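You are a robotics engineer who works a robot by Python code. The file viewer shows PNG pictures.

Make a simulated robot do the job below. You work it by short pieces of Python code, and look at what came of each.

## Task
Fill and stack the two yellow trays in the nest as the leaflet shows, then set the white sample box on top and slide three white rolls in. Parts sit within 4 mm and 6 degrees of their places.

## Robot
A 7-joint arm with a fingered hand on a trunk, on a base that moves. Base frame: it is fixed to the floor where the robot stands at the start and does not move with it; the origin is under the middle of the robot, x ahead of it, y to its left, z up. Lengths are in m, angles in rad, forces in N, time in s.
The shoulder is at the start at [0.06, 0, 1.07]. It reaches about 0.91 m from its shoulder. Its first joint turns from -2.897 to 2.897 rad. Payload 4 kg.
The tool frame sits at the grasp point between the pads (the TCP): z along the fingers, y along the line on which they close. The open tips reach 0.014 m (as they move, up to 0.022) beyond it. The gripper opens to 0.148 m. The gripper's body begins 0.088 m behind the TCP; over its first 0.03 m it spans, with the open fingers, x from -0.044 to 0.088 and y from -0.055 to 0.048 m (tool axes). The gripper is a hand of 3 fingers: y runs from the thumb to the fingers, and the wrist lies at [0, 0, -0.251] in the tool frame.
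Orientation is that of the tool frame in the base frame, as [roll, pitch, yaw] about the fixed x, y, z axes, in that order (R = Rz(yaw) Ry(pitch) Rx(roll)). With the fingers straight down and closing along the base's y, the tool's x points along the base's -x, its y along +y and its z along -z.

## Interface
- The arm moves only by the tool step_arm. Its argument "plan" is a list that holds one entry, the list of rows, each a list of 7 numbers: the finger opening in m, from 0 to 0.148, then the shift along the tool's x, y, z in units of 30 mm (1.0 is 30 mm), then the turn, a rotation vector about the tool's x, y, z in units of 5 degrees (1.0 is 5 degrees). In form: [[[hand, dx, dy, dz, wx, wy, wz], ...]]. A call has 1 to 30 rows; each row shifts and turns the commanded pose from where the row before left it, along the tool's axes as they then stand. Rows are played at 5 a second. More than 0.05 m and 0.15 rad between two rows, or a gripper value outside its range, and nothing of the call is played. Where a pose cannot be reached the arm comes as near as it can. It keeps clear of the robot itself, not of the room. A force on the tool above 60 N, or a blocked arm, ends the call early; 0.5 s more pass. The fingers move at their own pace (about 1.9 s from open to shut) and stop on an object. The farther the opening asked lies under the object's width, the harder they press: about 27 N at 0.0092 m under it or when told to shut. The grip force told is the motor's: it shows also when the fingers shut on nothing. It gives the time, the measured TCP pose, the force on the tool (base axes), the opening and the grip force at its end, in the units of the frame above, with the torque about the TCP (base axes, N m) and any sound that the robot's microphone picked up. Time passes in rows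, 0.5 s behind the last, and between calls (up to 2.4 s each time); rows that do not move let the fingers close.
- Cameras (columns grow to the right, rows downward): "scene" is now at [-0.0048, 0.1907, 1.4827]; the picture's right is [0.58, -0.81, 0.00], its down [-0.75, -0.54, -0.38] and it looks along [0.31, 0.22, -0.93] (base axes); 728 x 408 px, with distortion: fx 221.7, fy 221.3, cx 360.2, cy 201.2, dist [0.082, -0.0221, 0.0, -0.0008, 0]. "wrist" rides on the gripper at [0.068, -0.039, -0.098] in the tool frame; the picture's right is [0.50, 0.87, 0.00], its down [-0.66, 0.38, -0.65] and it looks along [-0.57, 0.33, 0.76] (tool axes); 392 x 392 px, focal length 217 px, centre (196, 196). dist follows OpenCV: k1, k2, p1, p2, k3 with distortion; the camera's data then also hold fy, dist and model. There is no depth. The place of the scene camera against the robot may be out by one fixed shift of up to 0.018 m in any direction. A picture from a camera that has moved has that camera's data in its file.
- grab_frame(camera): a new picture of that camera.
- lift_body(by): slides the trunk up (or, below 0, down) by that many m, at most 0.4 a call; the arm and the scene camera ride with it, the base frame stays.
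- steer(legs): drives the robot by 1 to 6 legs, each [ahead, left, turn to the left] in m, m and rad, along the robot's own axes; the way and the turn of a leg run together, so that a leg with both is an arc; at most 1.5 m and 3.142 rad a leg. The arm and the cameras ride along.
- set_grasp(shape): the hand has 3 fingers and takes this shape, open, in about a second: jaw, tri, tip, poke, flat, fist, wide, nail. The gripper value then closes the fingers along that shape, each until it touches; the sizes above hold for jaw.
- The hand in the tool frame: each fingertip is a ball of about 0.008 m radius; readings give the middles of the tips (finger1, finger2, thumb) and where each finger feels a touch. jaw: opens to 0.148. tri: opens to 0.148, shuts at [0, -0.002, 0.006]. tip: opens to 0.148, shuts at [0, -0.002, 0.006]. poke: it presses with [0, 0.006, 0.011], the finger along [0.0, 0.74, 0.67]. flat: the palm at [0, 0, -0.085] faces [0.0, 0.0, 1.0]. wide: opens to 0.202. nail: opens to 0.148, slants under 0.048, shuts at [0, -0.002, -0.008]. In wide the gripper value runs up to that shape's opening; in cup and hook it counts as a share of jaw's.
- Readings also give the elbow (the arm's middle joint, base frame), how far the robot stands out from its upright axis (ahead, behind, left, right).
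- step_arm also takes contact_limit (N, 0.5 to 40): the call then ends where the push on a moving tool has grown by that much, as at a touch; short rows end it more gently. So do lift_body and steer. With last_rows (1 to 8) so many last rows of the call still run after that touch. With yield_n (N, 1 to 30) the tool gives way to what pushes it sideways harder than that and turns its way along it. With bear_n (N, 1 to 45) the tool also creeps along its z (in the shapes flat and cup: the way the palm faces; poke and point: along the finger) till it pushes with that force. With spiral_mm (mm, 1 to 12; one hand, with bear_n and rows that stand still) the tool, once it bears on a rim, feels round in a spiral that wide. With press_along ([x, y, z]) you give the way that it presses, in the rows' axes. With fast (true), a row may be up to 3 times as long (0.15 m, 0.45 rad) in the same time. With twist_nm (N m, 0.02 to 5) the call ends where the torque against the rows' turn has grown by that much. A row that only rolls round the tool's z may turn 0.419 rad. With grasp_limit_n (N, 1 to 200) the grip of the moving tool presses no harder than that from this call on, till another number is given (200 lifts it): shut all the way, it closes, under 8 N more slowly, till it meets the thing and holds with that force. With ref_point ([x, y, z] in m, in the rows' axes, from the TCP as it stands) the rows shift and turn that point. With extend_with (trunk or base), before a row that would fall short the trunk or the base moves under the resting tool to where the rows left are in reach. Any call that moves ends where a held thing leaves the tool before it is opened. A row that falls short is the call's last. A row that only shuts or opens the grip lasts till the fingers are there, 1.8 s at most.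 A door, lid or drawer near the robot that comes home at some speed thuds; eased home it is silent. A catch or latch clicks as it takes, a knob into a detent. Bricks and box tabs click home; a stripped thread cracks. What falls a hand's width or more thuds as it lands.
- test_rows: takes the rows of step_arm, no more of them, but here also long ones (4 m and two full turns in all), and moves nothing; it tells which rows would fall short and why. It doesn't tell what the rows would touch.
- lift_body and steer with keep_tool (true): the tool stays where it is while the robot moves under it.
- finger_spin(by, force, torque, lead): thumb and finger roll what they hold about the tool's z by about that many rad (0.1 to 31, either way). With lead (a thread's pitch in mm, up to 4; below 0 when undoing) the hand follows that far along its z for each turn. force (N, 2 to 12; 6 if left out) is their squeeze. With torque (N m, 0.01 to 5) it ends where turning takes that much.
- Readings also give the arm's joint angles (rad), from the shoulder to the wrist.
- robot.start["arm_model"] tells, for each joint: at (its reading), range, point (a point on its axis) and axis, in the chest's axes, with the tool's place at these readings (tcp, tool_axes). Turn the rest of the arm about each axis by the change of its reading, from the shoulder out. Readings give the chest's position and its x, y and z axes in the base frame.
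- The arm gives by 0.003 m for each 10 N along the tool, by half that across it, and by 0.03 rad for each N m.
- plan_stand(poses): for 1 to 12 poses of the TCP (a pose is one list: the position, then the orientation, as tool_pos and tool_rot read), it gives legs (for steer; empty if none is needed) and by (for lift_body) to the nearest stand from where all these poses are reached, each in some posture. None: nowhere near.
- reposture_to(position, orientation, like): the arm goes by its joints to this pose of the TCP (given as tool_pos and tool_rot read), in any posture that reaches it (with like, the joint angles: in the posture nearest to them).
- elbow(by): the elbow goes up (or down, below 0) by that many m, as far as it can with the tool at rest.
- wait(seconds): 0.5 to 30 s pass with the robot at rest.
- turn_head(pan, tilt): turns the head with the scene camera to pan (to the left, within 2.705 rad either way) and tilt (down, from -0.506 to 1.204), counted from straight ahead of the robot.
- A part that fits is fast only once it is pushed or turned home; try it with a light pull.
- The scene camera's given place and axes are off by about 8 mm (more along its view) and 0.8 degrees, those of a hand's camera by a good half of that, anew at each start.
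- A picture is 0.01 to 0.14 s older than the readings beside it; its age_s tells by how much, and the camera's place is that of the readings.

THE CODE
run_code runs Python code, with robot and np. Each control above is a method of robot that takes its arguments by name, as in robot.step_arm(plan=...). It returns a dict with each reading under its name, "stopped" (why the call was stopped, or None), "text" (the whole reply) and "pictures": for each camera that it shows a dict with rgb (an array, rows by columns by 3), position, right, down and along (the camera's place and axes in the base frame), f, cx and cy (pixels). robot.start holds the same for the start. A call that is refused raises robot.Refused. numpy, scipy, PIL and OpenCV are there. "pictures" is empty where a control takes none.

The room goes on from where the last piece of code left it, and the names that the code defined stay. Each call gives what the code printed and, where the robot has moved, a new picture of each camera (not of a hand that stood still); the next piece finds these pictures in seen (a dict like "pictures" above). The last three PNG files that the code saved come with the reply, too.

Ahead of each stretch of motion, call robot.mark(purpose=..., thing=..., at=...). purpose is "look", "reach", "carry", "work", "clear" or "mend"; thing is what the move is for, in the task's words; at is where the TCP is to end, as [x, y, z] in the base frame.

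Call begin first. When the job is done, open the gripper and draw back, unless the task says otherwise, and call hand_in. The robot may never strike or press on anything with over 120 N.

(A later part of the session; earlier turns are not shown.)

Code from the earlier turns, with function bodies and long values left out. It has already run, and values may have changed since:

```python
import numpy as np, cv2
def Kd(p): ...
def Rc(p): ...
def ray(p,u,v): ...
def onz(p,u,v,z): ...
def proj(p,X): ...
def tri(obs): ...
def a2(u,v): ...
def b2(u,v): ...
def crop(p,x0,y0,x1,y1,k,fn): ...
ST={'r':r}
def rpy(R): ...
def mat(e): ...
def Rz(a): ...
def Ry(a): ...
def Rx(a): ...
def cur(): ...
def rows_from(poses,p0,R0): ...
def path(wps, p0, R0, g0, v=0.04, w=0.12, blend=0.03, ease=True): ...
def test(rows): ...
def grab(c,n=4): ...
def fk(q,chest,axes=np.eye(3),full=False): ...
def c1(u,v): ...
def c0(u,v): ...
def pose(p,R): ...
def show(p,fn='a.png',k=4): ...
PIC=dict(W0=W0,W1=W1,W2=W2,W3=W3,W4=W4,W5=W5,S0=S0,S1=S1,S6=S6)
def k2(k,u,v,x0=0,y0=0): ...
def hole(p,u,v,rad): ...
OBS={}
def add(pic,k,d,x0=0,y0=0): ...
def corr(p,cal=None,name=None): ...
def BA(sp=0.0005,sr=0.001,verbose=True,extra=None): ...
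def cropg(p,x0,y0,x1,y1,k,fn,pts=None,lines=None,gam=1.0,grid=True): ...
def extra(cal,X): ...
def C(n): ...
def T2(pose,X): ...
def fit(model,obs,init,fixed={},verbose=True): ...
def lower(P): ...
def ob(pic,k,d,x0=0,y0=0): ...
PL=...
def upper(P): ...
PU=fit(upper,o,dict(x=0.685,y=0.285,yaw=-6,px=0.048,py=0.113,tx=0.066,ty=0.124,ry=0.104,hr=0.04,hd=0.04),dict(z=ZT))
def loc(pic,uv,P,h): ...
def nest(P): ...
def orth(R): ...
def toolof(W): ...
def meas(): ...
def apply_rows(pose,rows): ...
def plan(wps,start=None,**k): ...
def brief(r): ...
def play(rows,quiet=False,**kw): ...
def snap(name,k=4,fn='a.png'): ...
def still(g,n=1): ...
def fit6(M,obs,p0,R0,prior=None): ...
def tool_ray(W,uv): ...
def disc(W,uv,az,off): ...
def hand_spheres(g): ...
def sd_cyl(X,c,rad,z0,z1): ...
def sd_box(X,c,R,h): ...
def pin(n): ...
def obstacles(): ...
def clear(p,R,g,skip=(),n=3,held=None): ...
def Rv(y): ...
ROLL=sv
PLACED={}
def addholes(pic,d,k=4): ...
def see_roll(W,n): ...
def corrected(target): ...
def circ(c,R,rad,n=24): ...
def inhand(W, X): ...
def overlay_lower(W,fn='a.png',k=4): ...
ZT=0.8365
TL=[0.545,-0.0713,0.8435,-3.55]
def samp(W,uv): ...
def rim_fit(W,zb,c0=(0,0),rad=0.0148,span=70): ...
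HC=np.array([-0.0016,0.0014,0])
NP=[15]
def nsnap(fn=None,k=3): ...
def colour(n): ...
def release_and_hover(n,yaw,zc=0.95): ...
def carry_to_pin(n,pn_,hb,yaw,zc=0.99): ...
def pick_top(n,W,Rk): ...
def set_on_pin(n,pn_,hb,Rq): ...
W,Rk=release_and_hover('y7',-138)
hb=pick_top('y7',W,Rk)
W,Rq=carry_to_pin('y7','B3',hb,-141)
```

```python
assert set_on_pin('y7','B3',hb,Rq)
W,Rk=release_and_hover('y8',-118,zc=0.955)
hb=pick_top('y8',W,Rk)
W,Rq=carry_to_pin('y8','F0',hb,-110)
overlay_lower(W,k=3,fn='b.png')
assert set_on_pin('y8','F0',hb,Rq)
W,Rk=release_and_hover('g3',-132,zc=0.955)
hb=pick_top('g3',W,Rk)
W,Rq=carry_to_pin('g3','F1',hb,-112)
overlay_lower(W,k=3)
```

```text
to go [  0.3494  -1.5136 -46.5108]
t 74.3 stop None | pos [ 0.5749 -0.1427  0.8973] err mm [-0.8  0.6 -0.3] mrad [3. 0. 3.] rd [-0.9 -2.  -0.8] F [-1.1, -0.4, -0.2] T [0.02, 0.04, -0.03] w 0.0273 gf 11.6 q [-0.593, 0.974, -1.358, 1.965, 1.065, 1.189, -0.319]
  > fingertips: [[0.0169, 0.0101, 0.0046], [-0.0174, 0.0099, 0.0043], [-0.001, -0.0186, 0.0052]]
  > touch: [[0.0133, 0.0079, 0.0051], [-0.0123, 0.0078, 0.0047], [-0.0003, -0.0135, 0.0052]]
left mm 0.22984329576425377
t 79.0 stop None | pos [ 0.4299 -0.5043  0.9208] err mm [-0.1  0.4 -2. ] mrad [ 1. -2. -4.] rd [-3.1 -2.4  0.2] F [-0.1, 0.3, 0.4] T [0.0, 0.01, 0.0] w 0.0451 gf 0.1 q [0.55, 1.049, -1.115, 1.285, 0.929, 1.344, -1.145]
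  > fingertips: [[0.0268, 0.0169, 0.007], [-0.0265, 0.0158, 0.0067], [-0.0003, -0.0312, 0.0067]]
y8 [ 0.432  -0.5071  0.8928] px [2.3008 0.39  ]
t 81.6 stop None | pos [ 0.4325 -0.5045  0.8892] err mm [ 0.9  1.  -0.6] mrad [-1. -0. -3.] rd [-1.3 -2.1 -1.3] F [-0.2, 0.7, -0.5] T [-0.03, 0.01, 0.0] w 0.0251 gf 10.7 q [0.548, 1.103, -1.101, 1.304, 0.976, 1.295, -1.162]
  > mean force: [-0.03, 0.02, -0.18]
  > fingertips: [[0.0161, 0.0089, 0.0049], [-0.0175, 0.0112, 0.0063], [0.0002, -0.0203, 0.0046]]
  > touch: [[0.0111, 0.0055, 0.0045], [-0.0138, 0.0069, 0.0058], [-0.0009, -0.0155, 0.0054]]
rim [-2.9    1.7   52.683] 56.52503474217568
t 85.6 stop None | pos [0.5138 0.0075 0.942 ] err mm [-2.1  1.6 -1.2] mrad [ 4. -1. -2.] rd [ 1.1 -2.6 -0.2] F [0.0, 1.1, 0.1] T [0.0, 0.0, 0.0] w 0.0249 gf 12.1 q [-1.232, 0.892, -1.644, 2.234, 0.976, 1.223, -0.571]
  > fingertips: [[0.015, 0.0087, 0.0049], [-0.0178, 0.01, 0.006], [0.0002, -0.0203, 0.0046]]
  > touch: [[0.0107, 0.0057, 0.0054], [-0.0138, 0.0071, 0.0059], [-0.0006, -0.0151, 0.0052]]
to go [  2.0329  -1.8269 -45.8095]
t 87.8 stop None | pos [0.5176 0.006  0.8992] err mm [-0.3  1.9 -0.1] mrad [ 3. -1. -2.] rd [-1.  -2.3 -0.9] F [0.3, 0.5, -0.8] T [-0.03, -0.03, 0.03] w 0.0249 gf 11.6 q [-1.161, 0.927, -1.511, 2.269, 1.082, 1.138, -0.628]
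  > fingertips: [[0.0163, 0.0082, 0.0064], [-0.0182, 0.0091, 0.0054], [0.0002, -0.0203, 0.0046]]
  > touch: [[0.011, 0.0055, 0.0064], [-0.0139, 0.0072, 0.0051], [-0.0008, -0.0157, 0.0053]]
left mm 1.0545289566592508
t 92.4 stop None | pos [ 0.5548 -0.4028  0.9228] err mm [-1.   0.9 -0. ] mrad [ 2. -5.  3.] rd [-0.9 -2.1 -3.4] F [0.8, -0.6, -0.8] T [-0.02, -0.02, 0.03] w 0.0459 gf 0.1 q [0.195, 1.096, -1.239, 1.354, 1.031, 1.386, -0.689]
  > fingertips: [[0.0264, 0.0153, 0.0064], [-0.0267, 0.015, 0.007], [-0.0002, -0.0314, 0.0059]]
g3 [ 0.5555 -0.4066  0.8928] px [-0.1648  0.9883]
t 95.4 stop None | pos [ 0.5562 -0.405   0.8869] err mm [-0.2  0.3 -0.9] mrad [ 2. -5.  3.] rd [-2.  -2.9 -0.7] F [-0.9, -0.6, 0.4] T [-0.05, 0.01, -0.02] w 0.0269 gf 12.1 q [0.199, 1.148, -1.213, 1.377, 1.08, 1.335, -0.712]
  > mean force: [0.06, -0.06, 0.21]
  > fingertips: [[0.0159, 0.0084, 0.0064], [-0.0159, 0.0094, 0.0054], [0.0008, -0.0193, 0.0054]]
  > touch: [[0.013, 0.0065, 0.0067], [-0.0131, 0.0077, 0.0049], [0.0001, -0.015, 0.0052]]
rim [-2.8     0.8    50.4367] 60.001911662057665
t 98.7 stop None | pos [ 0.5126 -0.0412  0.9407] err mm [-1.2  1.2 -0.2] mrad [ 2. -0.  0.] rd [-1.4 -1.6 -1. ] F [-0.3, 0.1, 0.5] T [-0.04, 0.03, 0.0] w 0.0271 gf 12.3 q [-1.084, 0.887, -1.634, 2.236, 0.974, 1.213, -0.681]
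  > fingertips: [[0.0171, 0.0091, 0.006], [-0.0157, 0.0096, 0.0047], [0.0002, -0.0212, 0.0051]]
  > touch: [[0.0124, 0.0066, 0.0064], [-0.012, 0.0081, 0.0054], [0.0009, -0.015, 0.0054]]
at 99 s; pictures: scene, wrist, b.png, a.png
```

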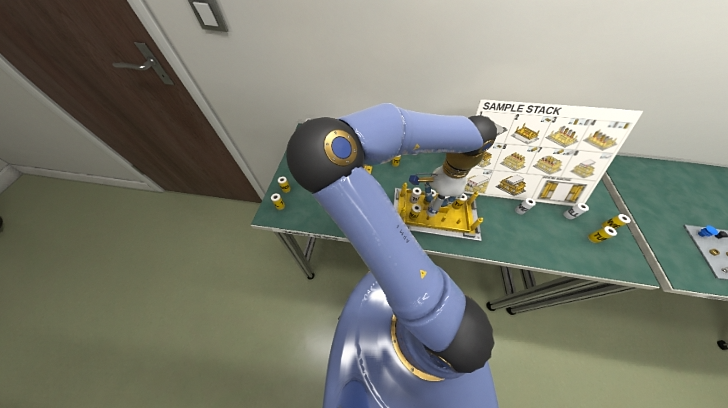

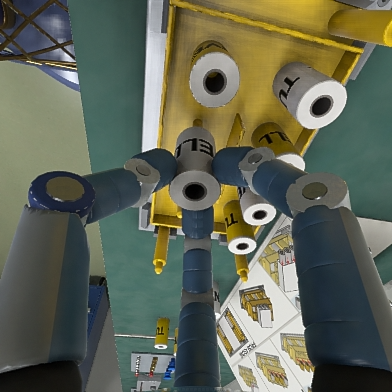

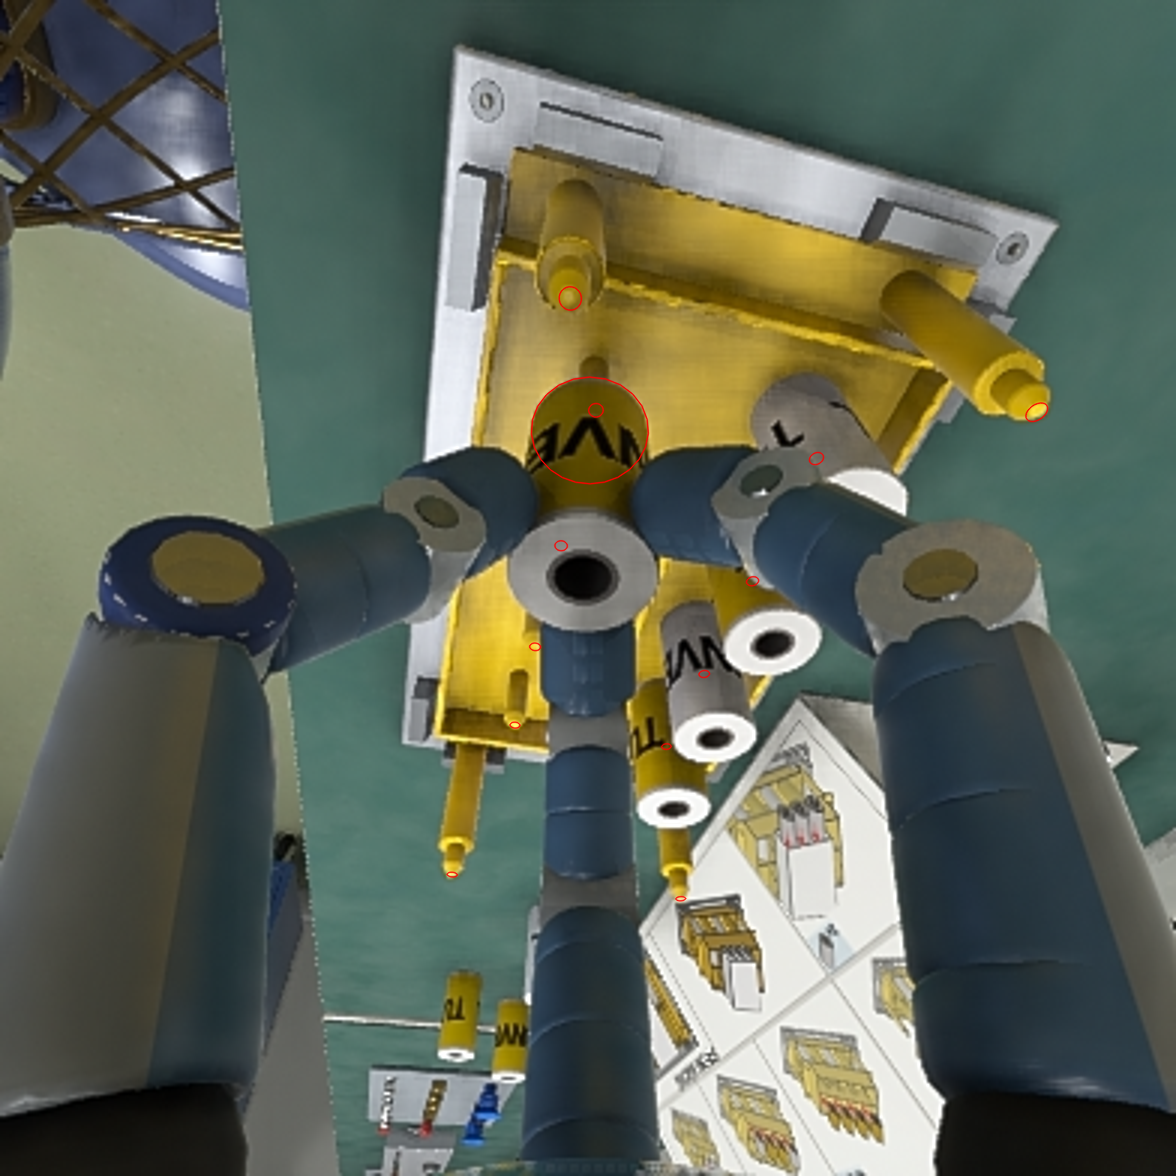

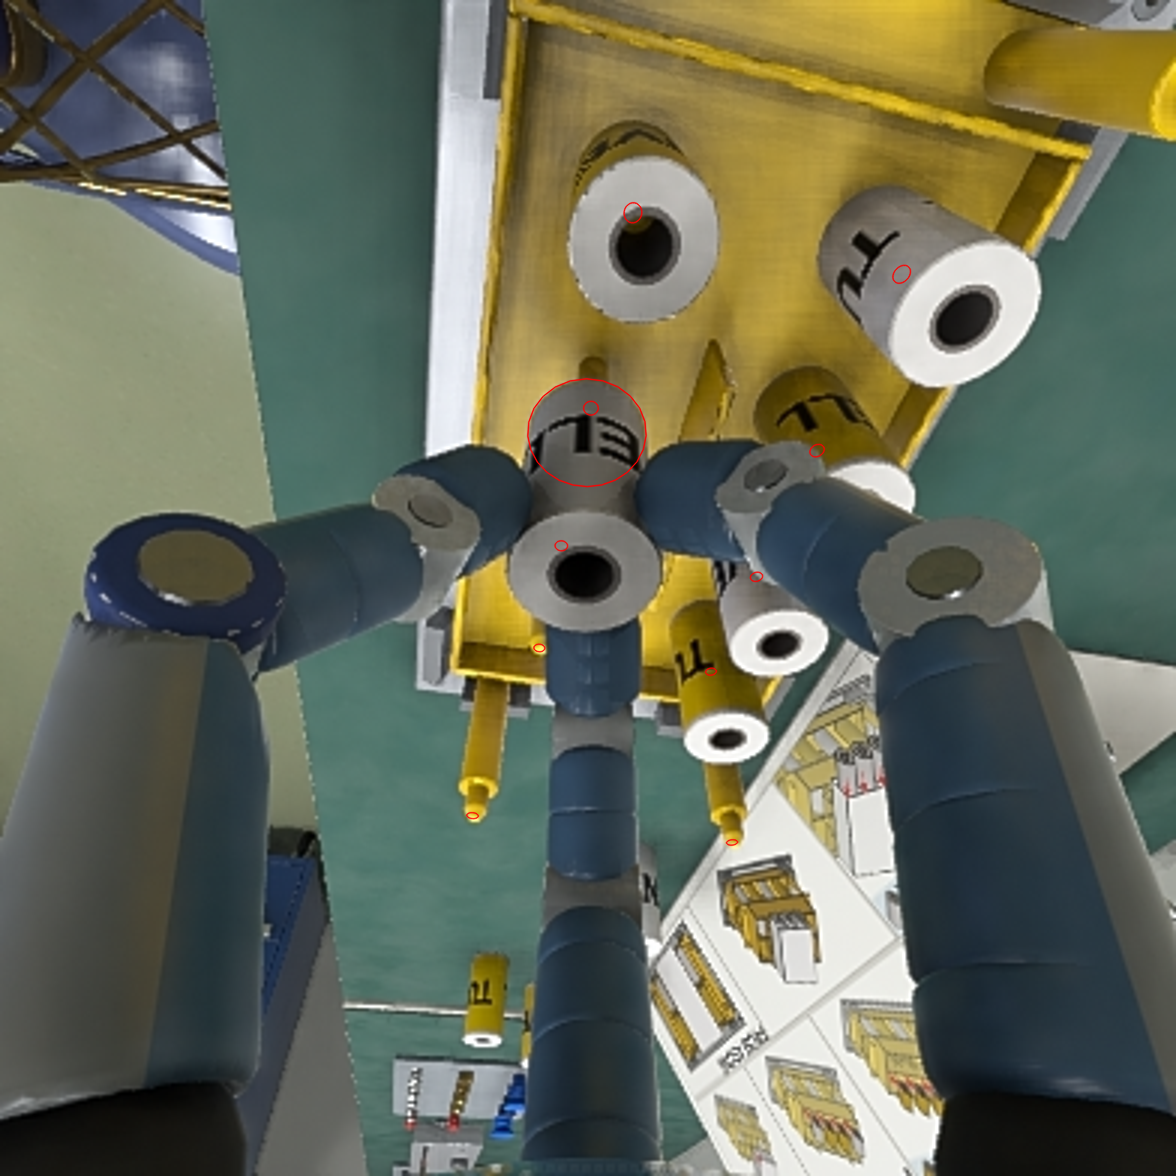

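```python
def carry_to_pin(n,pn_,hb,yaw,zc=0.99):
    Rq=Rv(yaw);tp=pin(pn_)+[0,0,0.002]-Rq@hb;p0,R0=ST['cmd'];u=(p0-tp)*[1,1,0];u/=np.linalg.norm(u)
    robot.mark(purpose="carry",thing=colour(n)+" for the lower tray",at=tp.tolist())
    a=(-0.26-tp[1])/u[1]
    rows=plan([((p0[0],p0[1],0.968),R0,0.0),(tp*[1,1,0]+u*a+[0,0,zc],Rq,0.0),(tp*[1,1,0]+u*0.004+[0,0,zc],Rq,0.0),(tp+[0,0,0.045],Rq,0.0)],v=0.04,blend=0.02)
    tt=robot.test_rows(plan=[rows])['text']
    assert 'every row is in reach' in tt,tt
    play(rows);return nsnap(),Rq
assert set_on_pin('g3','F1',hb,Rq)
W,Rk=release_and_hover('y9',-125,zc=0.95)
hb=pick_top('y9',W,Rk)
W,Rq=carry_to_pin('y9','F2',hb,-112)
assert set_on_pin('y9','F2',hb,Rq)
W,Rk=release_and_hover('g2',-106,zc=0.955)
hb=pick_top('g2',W,Rk)
W,Rq=carry_to_pin('g2','F3',hb,-107)
overlay_lower(W,k=3)
```

```text
to go [  1.2073  -1.3056 -46.7693]
t 101.4 stop stopped in row 9: the force on the tool changed by as much as was asked; the commanded pose now lies on the row's line, as far along as the tool got | pos [ 0.514  -0.0421  0.8959] err mm [-1.1  1.7 -0.3] mrad [3. 0. 0.] rd [ 0.2 -3.8 -0.4] F [-0.6, -0.5, 1.1] T [0.03, -0.02, -0.03] w 0.0272 gf 12.2 q [-1.011, 0.911, -1.491, 2.271, 1.077, 1.114, -0.735]
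  > fingertips: [[0.0166, 0.0079, 0.0051], [-0.0178, 0.0112, 0.0046], [0.0002, -0.0212, 0.0051]]
  > touch: [[0.0131, 0.0049, 0.0056], [-0.0115, 0.0069, 0.0054], [0.0009, -0.0161, 0.0051]]
  > stopped in row 9: the force on the tool changed by as much as was asked; the commanded pose now lies on the row's line, as far along as the tool got
left mm -0.09339271084252143
t 106.4 stop None | pos [ 0.5011 -0.5434  0.9241] err mm [ 0.2 -0.7  1.3] mrad [ 2. -5.  1.] rd [-0.7 -3.1 -1. ] F [0.2, 0.2, -0.2] T [0.01, -0.02, 0.01] w 0.0434 gf 0.1 q [0.709, 1.234, -1.124, 0.747, 1.023, 1.536, -0.761]
  > fingertips: [[0.027, 0.0152, 0.0062], [-0.0271, 0.0153, 0.0059], [0.0, -0.0301, 0.0062]]
y9 [ 0.5013 -0.5455  0.8928] px [0.3696 0.8701]
t 109.2 stop None | pos [ 0.5024 -0.543   0.8874] err mm [ 1.5 -0.3  0.9] mrad [ 0. -6.  4.] rd [-2.  -2.2 -0.2] F [0.7, -0.7, 0.1] T [0.03, 0.01, -0.01] w 0.0244 gf 12.2 q [0.686, 1.265, -1.096, 0.815, 1.028, 1.457, -0.787]
  > mean force: [0.0, -0.03, 0.21]
  > fingertips: [[0.0161, 0.0093, 0.0048], [-0.0183, 0.0102, 0.0057], [0.0001, -0.0192, 0.0056]]
  > touch: [[0.0115, 0.0073, 0.0048], [-0.0144, 0.0074, 0.006], [-0.0015, -0.0139, 0.0061]]
rim [-2.8    2.3   50.851] 45.833608332435055
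t 113.1 stop None | pos [ 0.5094 -0.0898  0.9425] err mm [-0.1 -0.1  1.2] mrad [-2. -5. -2.] rd [-0.7 -3.  -0.3] F [0.0, -0.8, 0.1] T [-0.02, -0.02, -0.01] w 0.0243 gf 11.8 q [-0.932, 0.85, -1.607, 2.213, 0.946, 1.183, -0.785]
  > fingertips: [[0.0161, 0.0095, 0.0049], [-0.0183, 0.0102, 0.0057], [0.0001, -0.0192, 0.0056]]
  > touch: [[0.0124, 0.0076, 0.0048], [-0.0138, 0.0068, 0.0065], [-0.0014, -0.0145, 0.0045]]
to go [ -0.1246   0.1842 -48.1954]
t 115.4 stop None | pos [ 0.51   -0.0914  0.8964] err mm [ 0.7 -1.9  1.3] mrad [-2. -4. -1.] rd [-1.5 -0.3 -0.1] F [1.5, -0.8, 1.2] T [0.03, 0.01, 0.01] w 0.0241 gf 12.5 q [-0.86, 0.89, -1.468, 2.258, 1.061, 1.087, -0.852]
  > fingertips: [[0.0161, 0.0095, 0.0049], [-0.0183, 0.0102, 0.0057], [0.0, -0.0191, 0.0047]]
  > touch: [[0.0112, 0.0073, 0.0054], [-0.0141, 0.0068, 0.0061], [-0.0014, -0.0125, 0.0053]]
left mm 0.09029743659960676
t 119.2 stop None | pos [ 0.5823 -0.3537  0.9234] err mm [0.2 0.8 0.6] mrad [ 3. -2. -2.] rd [-1.  -2.2 -0.3] F [0.0, -0.5, -0.2] T [0.01, -0.02, 0.01] w 0.0467 gf 0.2 q [0.072, 1.037, -1.201, 1.428, 0.972, 1.335, -1.044]
  > fingertips: [[0.0274, 0.0159, 0.0055], [-0.027, 0.0152, 0.0061], [0.0003, -0.0303, 0.0066]]
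g2 [ 0.5834 -0.3558  0.8928] px [ 0.7451 -0.7005]
t 121.9 stop None | pos [ 0.5836 -0.3537  0.8888] err mm [1.3 1.  1.7] mrad [ 0. -2. -3.] rd [-1.1 -2.5 -1.1] F [0.4, -0.2, -0.4] T [0.01, -0.02, -0.01] w 0.027 gf 11.7 q [0.075, 1.087, -1.169, 1.457, 1.023, 1.274, -1.068]
  > mean force: [-0.01, 0.13, 0.03]
  > fingertips: [[0.0162, 0.0085, 0.0052], [-0.0182, 0.011, 0.005], [-0.0001, -0.0196, 0.0051]]
  > touch: [[0.0116, 0.0072, 0.0045], [-0.0138, 0.0076, 0.0044], [-0.0015, -0.0142, 0.0043]]
rim [-2.9     1.8    52.3305] 87.13836168361011
t 124.5 stop None | pos [ 0.506  -0.1381  0.9432] err mm [-0.7 -0.3  0.4] mrad [ 2. -2. -1.] rd [-0.3 -2.4  0.2] F [0.0, 1.4, 1.1] T [0.02, -0.01, 0.0] w 0.0271 gf 12.4 q [-0.759, 0.799, -1.543, 2.166, 0.904, 1.15, -0.953]
  > fingertips: [[0.0162, 0.0097, 0.0054], [-0.0185, 0.0093, 0.0055], [-0.0001, -0.0196, 0.0051]]
  > touch: [[0.0115, 0.007, 0.0044], [-0.0136, 0.0069, 0.0052], [-0.0004, -0.0133, 0.0048]]
at 125 s; pictures: scene, wrist, a.png
```

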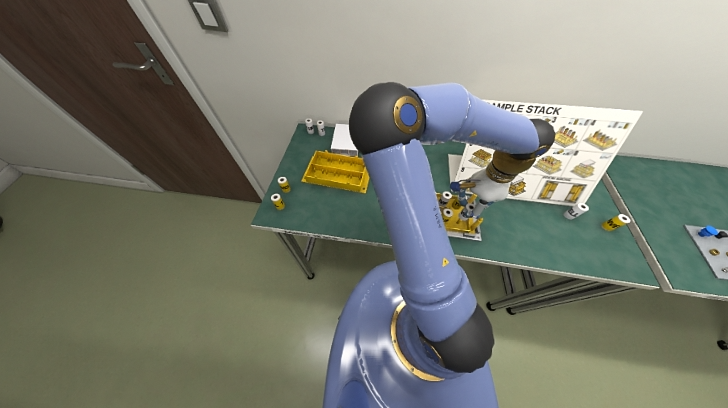

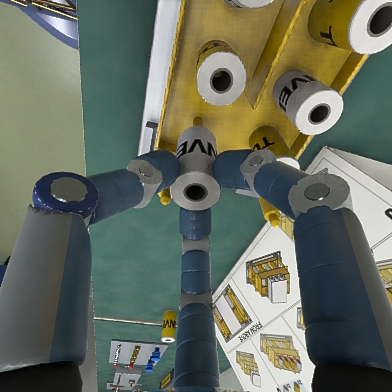

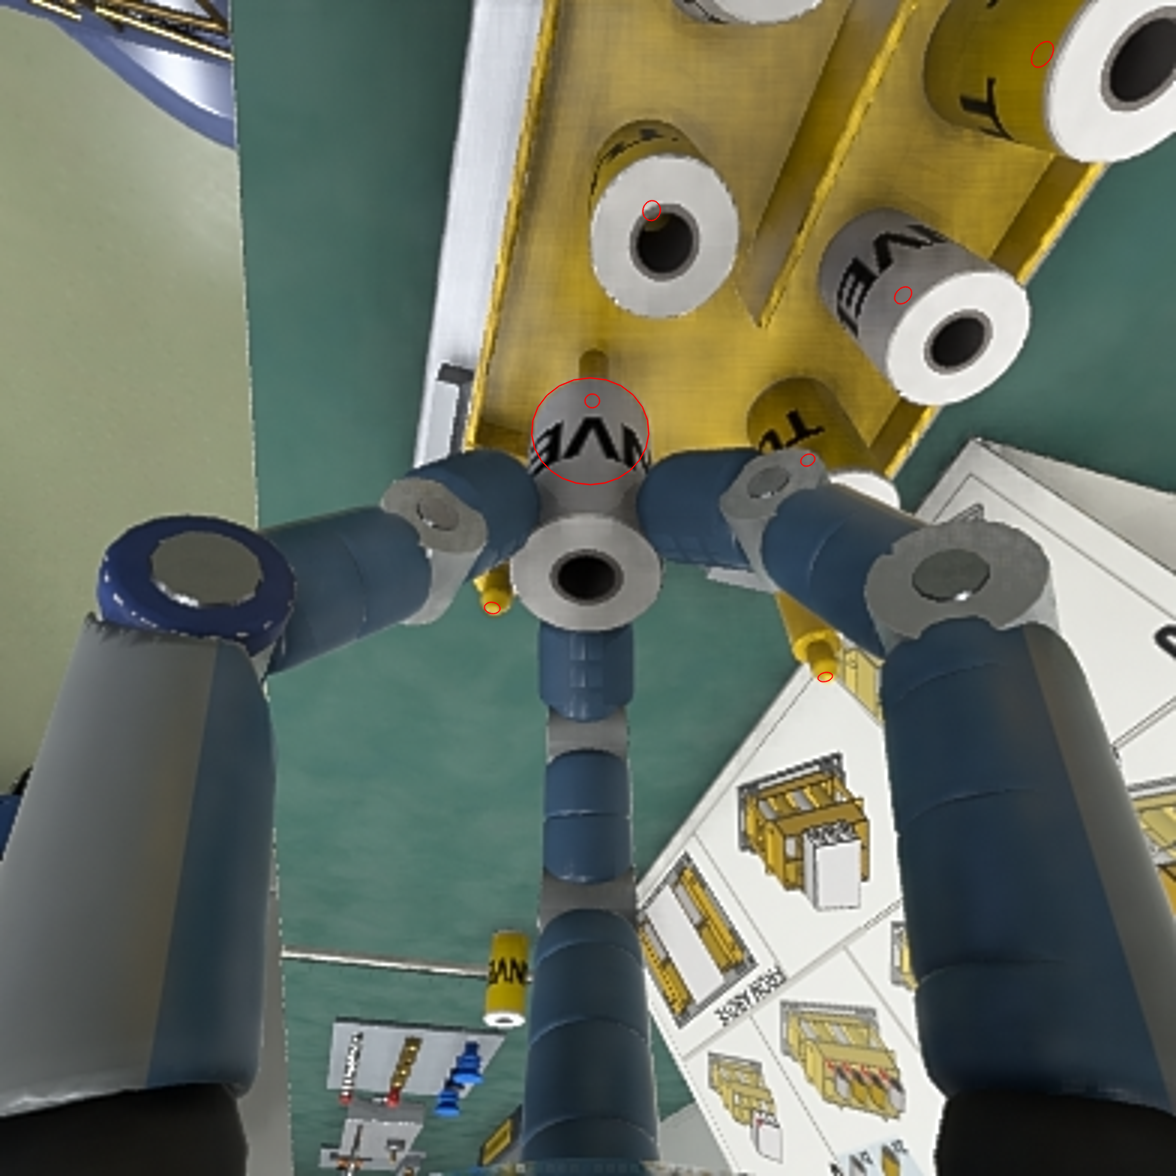

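```python
assert set_on_pin('g2','F3',hb,Rq)
p0,R0=ST['cmd']
robot.mark(purpose="clear",thing="roll on its pin",at=(p0+[0,0,0.05]).tolist())
play(still(0.038,1),quiet=True)
Ru=Rv(-90+PU['yaw'])
pu=T2([PU['x'],PU['y'],ZT,PU['yaw']],(0.0035,0,0.030))[0]
robot.mark(purpose="reach",thing="upper yellow tray",at=pu.tolist())
r=play(plan([((p0[0],p0[1],0.965),R0,0.04),((0.585,0.06,0.985),Rv(-103),0.10)],v=0.04))
Wa=nsnap('b.png',4)
r=play(plan([((pu[0],pu[1],0.97),Ru,0.10)],v=0.04))
Wb=nsnap('a.png',4);print(NP)
```

```text
to go [  0.589    0.1706 -47.3779]
t 127.0 stop None | pos [ 0.5076 -0.1377  0.8986] err mm [ 0.3 -0.   1.1] mrad [-0. -5. -1.] rd [-2.1 -2.9 -0.6] F [0.0, -0.2, 0.0] T [0.02, 0.01, -0.02] w 0.0259 gf 12.2 q [-0.688, 0.845, -1.415, 2.208, 1.012, 1.061, -1.014]
  > fingertips: [[0.0162, 0.0097, 0.0054], [-0.0185, 0.0093, 0.0055], [-0.0001, -0.0196, 0.0051]]
  > touch: [[0.0116, 0.0064, 0.0052], [-0.0137, 0.0072, 0.0047], [-0.0012, -0.0138, 0.0052]]
left mm 0.7758187745464662
t 130.8 stop None | pos [0.5843 0.0602 0.9867] err mm [-0.7  0.2  1.7] mrad [-2. -2. -6.] rd [-0.4 -1.4 -1. ] F [0.0, 0.4, 0.5] T [-0.01, 0.01, -0.03] w 0.0975 gf 0.0 q [-1.196, 0.927, -1.6, 1.918, 0.949, 1.386, -0.443]
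  > fingertips: [[0.0495, 0.0294, 0.0055], [-0.0502, 0.029, 0.0056], [0.0, -0.058, 0.0064]]
t 132.9 stop None | pos [0.6877 0.2846 0.9712] err mm [-0.6  0.4  1.2] mrad [-5.  1. -6.] rd [-1.6 -1.9 -1.3] F [-0.1, -0.8, 0.2] T [0.02, -0.04, 0.01] w 0.0976 gf 0.1 q [-1.065, 1.161, -1.375, 1.117, 1.115, 1.585, 0.108]
  > fingertips: [[0.0495, 0.0294, 0.0055], [-0.0502, 0.029, 0.0056], [0.0, -0.058, 0.0064]]
[38]
at 133 s; pictures: scene, wrist, b.png, a.png
```

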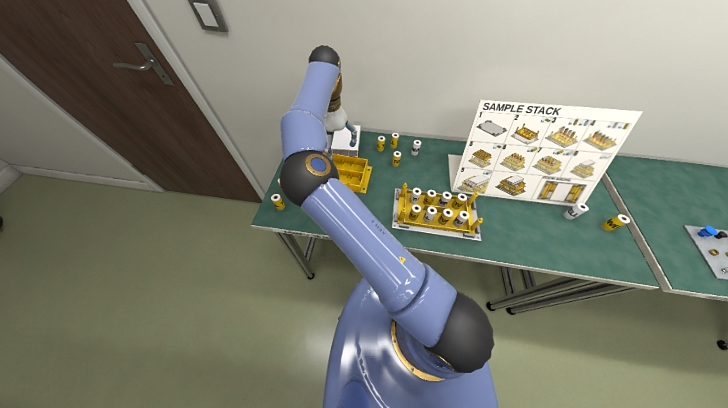

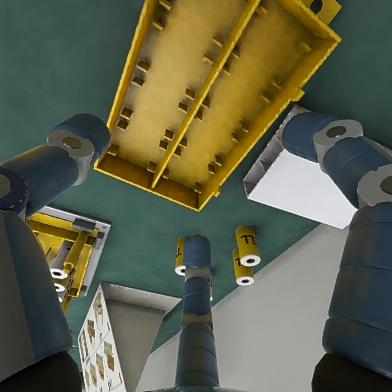

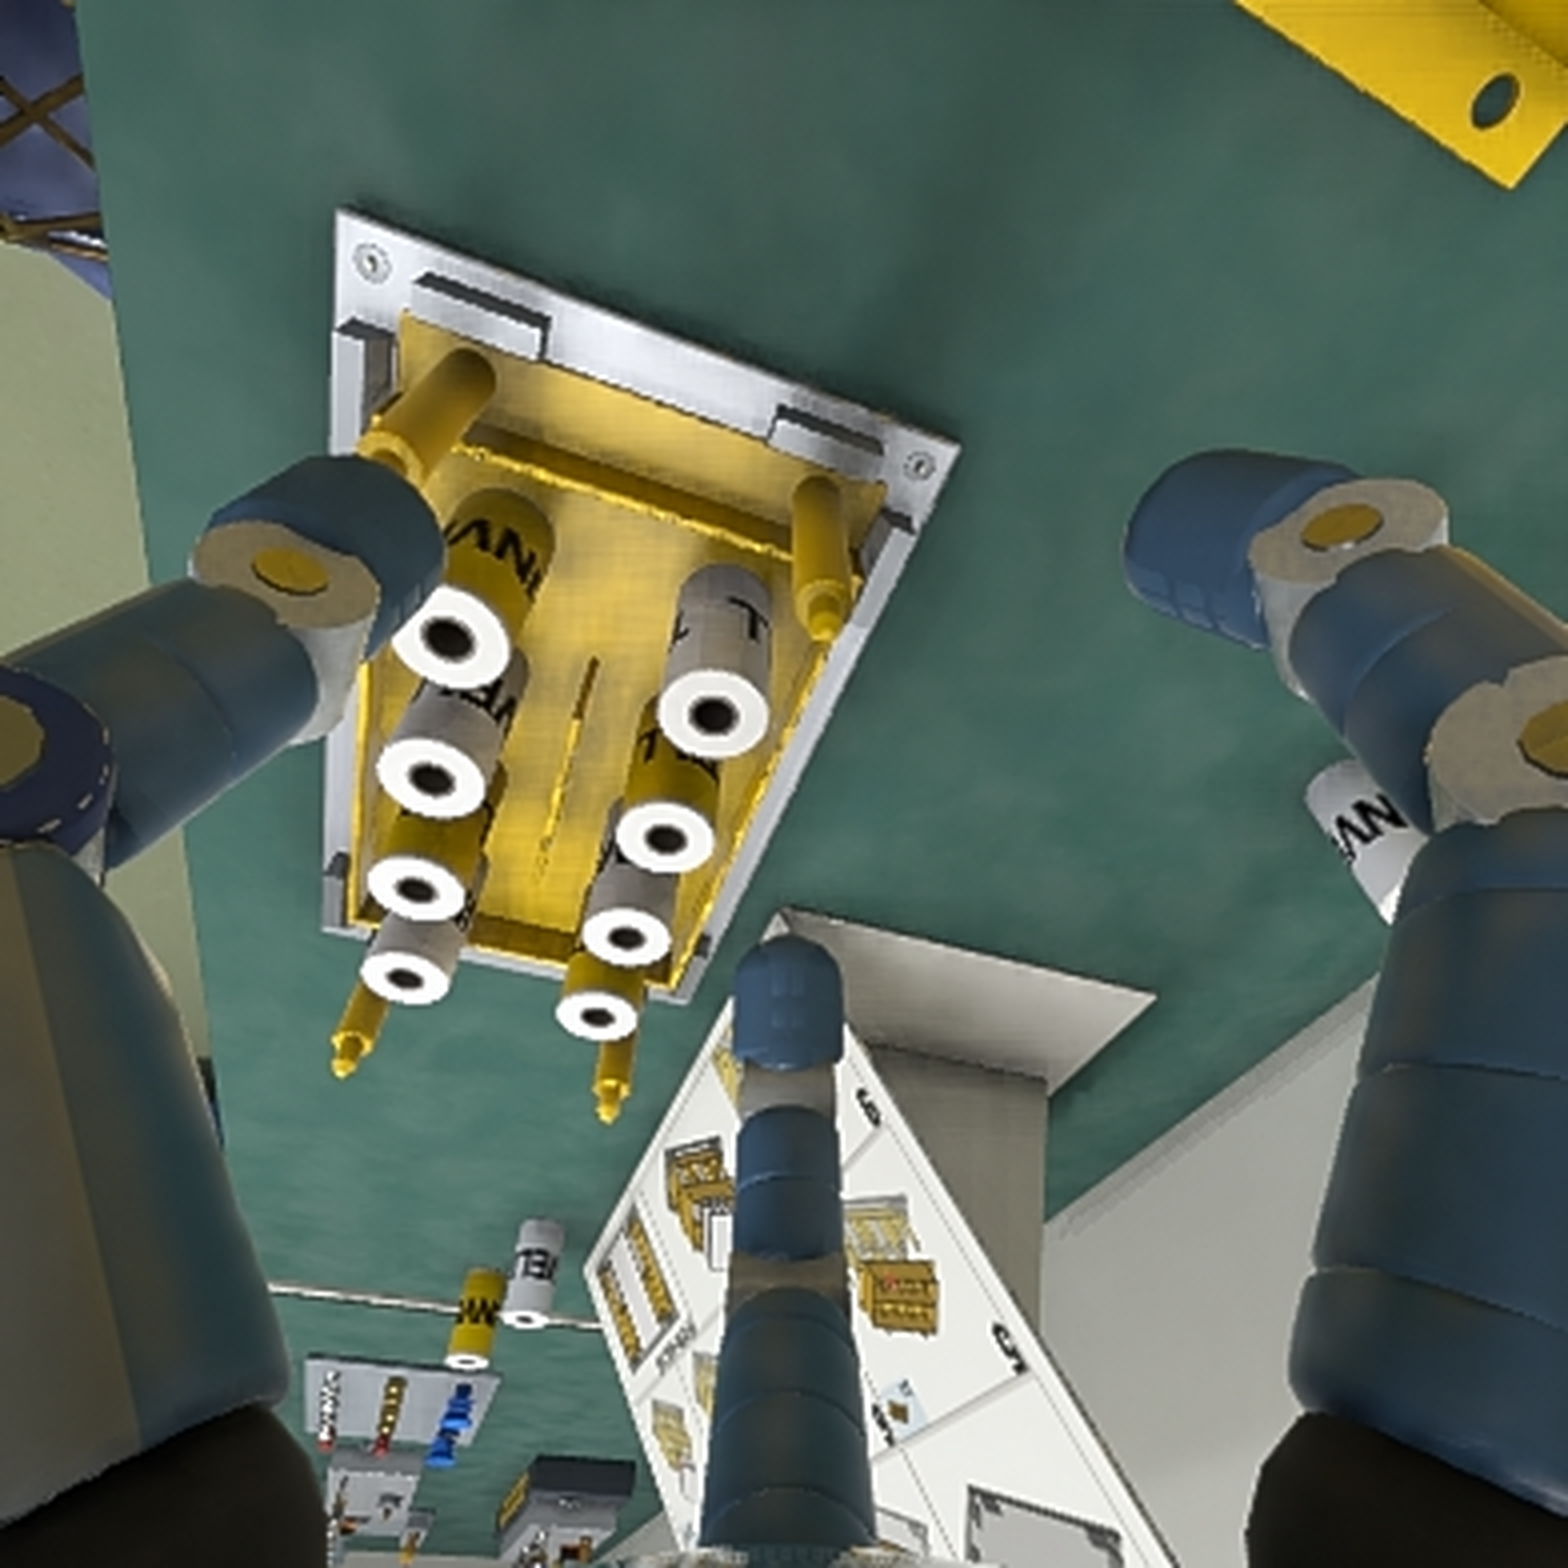

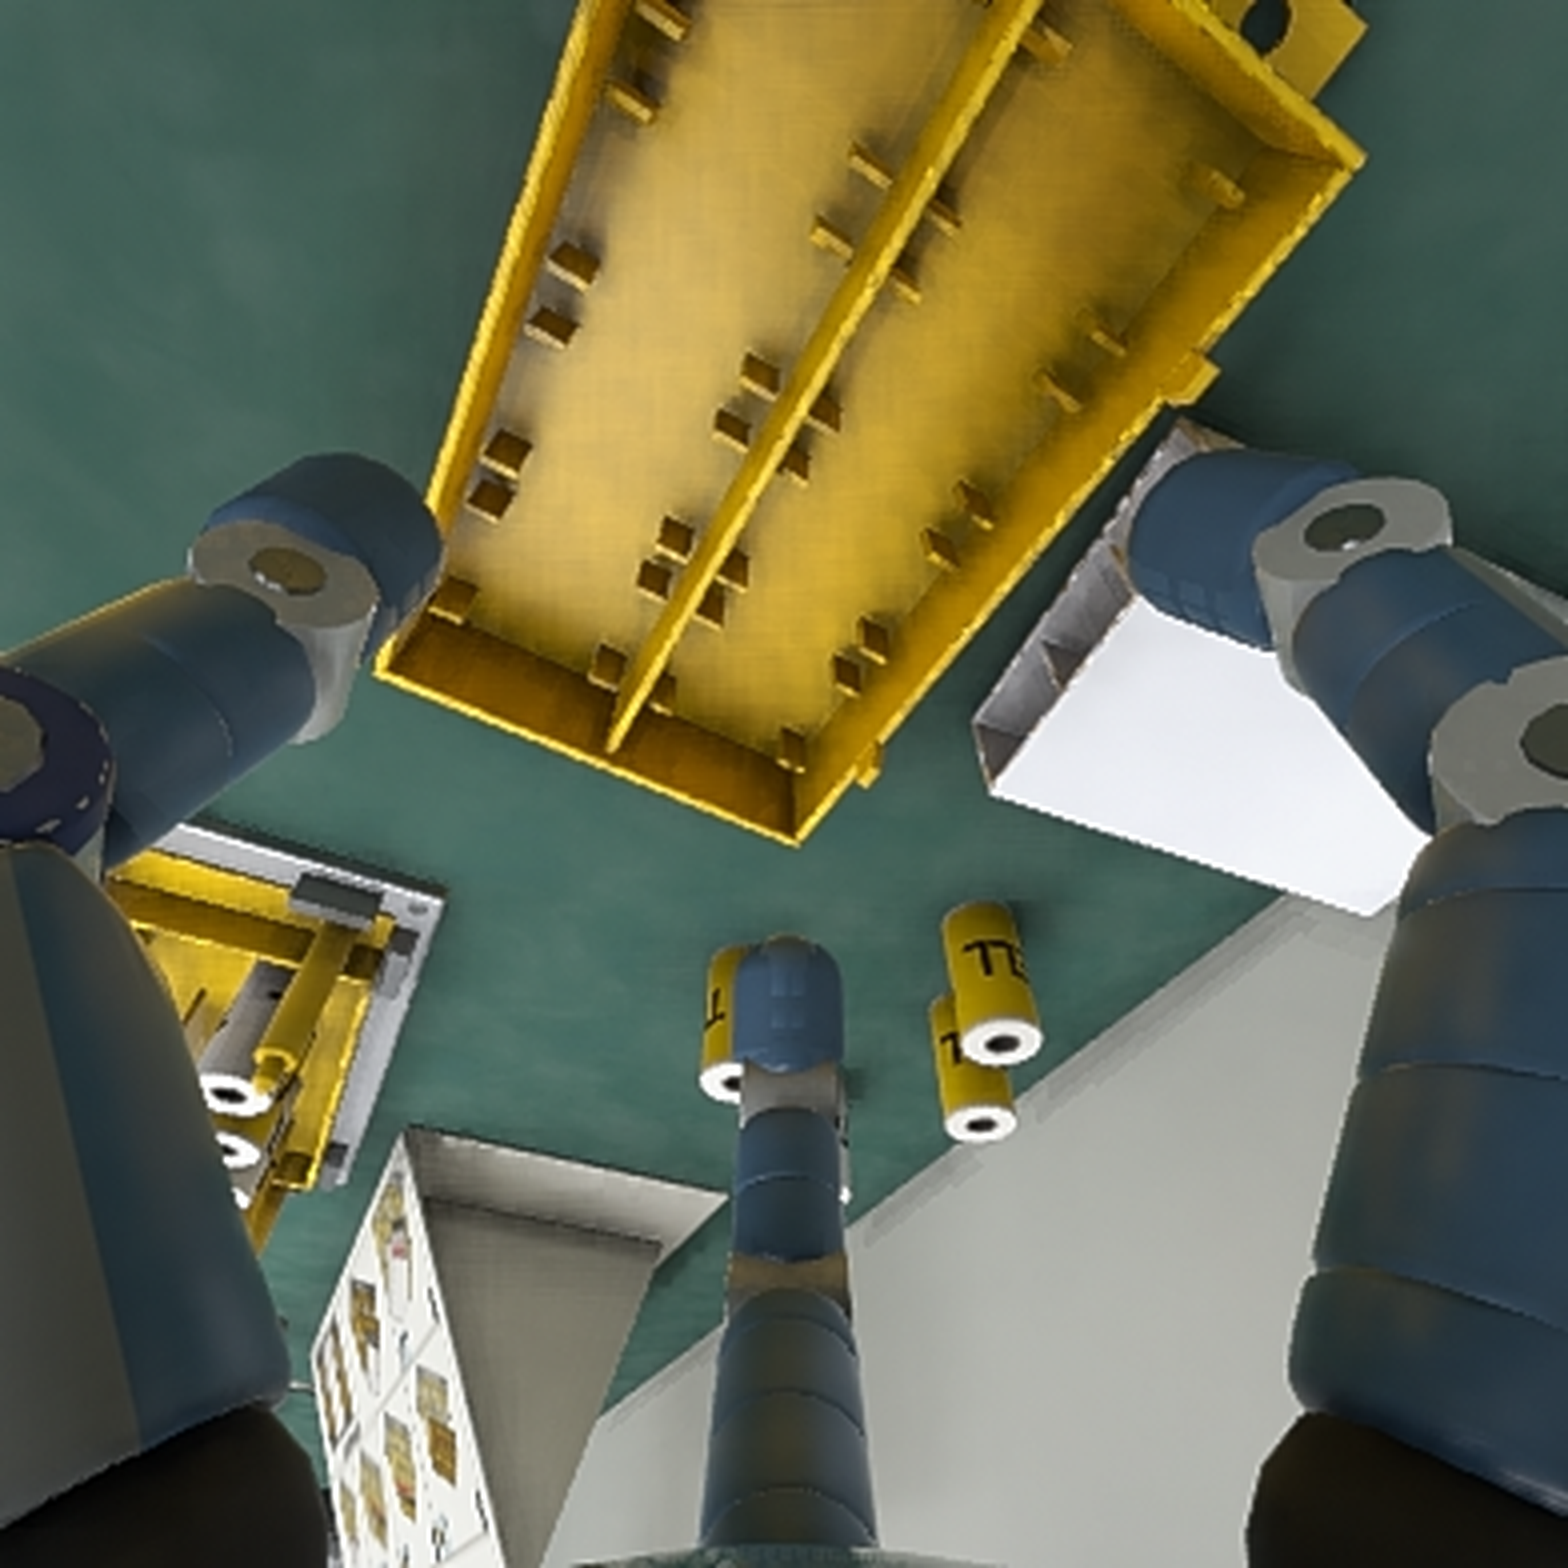

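```python
for k in [k for k in OBS if k[1] in('pBR','pFR','pBL','tBR','tFR','tFL','bxBR')]: OBS.pop(k)
add('W37',4,dict(FL=(337,209),BL=(963,446),sFL=(372,262),sBL=(919,465),FR=(323,929),BR=(688,1003),lF=(1157,996),uBR=(1512,189),uhBR=(1495,101),qBL=(821,636),qFR=(341,1074),qBR=(607,1118)))
addholes('W37',dict(g4=(525,1319),y10=(467,1361)))
add('W38',4,dict(urFR=(374,676),urBR=(797,848),urBL=(1367,160),uBL=(1368,27),bxFR=(992,794),bxBR2=(1368,915),BL=(446,900),sBL=(418,908),BR=(345,1184)))
addholes('W38',dict(y1=(1003,1042),y2=(981,1124)))
add('W13',4,dict(qBL=(815,358),qFL=(228,548),qBR=(1019,1133),qFR=(716,1176)))
PT=BA(sp=0.0007,sr=0.0015,extra=extra)
for n in ('qBL','qFR','qBR','urFR','urBR','urBL','bxFR','y1','y2','y10','g4'): print(n,PT[n])
o=[(C(p),n,np.array(uv)) for (p,n),uv in OBS.items() if n[0]=='u']+ob('W5',6,dict(divR=(316,1232)),180,25)+ob('W38',4,dict(divR=(610,751)))
PU=fit(upper,o,dict(x=0.685,y=0.285,z=ZT,yaw=-6,px=0.048,py=0.113,tx=0.066,ty=0.124,ry=0.104,hr=0.04,hd=0.04))
o=[(C(p),'p'+n[1:],np.array(uv)) for (p,n),uv in OBS.items() if n[0]=='q']+ob('W37',4,dict(tFL=(402,312),tBL=(886,485),shBL=(822,601),shFR=(351,1042),shBR=(612,1088)))+ob('W13',4,dict(tBL=(883,163),tFL=(294,375),shFL=(260,515),shBR=(1011,1101)))
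fx={k:v for k,v in PL.items() if k not in('x','y','z','yaw','hP','hS','px','py')}
P37=fit(lower,o,dict(x=TL[0],y=TL[1],z=TL[2],yaw=TL[3],hP=0.074,hS=0.063,px=0.048,py=0.113),fx)
cropg(PIC['W38'],85,0,345,220,6,'a.png')
```

```text
cost 123.91949439355825 499
w [ 0.0005  0.002   0.0021 -0.0051 -0.0047  0.0029] +- [0.0004 0.0026 0.003  0.001  0.0012 0.0013]
s [ 0.0068  0.0047 -0.0055  0.0067  0.0167  0.0028 -0.0004  0.0016  0.0002]
S0 [ 0.132  -0.0465  0.0042 -0.1628 -0.5933 -0.3472] rms 0.21 [('urBL', [0.0, -0.7])]
S1 [-0.1371  0.0542 -0.0063  0.2392  0.3171  0.313 ] rms 0.15 []
W0 [-0.4002  0.0084  0.1299  0.6239  1.0398  1.7858] rms 0.27 [('bxFR', [-0.8, -0.6])]
W10 [-0.6853 -0.3623  0.3438 -0.3263  0.5526 -0.2193] rms 0.07 []
W11 [-0.0564  0.0194 -0.1839  0.262   0.15   -0.5976] rms 0.07 []
W12 [ 0.1396 -0.1657 -0.5454  0.2068 -0.3111  0.3072] rms 0.06 []
W13 [ 0.303   1.0012 -0.6264  0.6979 -0.5149  0.5445] rms 0.29 [('FL', [0.1, -1.0])]
W2 [ 0.682  -0.4153 -0.0903  1.1044 -0.8788 -0.7841] rms 0.13 []
W3 [ 0.4126  0.3412 -0.2592  1.0846  0.458  -0.7333] rms 0.21 []
W37 [-0.0137  0.4061 -0.0836  0.1401 -1.1711 -0.1046] rms 0.22 []
W38 [-0.4786 -0.2009 -0.1699 -1.2112  0.8118  1.5146] rms 0.09 []
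W4 [ 0.2356 -0.3699  1.0257 -2.0527  0.0402 -1.3121] rms 0.21 [('BL', [0.0, -0.8])]
W5 [-0.0815 -0.4604 -0.0091 -0.8794  1.0782  0.5052] rms 0.22 []
W8 [-0.0699  0.3555  0.6288 -0.344  -0.3173 -0.7332] rms 0.35 []
qBL [0.5995 0.0383 0.9185]
qFR [ 0.4914 -0.1783  0.9202]
qBR [ 0.5864 -0.1851  0.9195]
urFR [0.6072 0.1911 0.8764]
urBR [0.7369 0.1744 0.8755]
urBL [0.7621 0.3771 0.8751]
bxFR [0.7829 0.2158 0.8723]
y1 [0.8387 0.1261 0.8927]
y2 [0.8631 0.071  0.8927]
y10 [ 0.5483 -0.6047  0.8927]
g4 [ 0.5795 -0.505   0.8927]
{'x': 0.6845, 'y': 0.2835, 'z': 0.8367, 'yaw': -6.9127, 'px': 0.0479, 'py': 0.1128, 'tx': 0.0658, 'ty': 0.1228, 'ry': 0.1023, 'hr': 0.0382, 'hd': 0.0324}
rms 0.29 []
{'a': 0.0239, 'b': 0.033, 'hp': 0.0282, 'tx': 0.0657, 'ty': 0.1226, 'ry': 0.1019, 'hr': 0.0201, 'rl': 0.039, 'hrib': 0.0362, 'x': 0.545, 'y': -0.0714, 'z': 0.8418, 'yaw': -3.4519, 'hP': 0.0769, 'hS': 0.0649, 'px': 0.048, 'py': 0.113}
rms 0.45 [('shBL', [-0.2, 1.7]), ('shBR', [-0.1, -1.1])]
at 133 s; pictures: a.png
```

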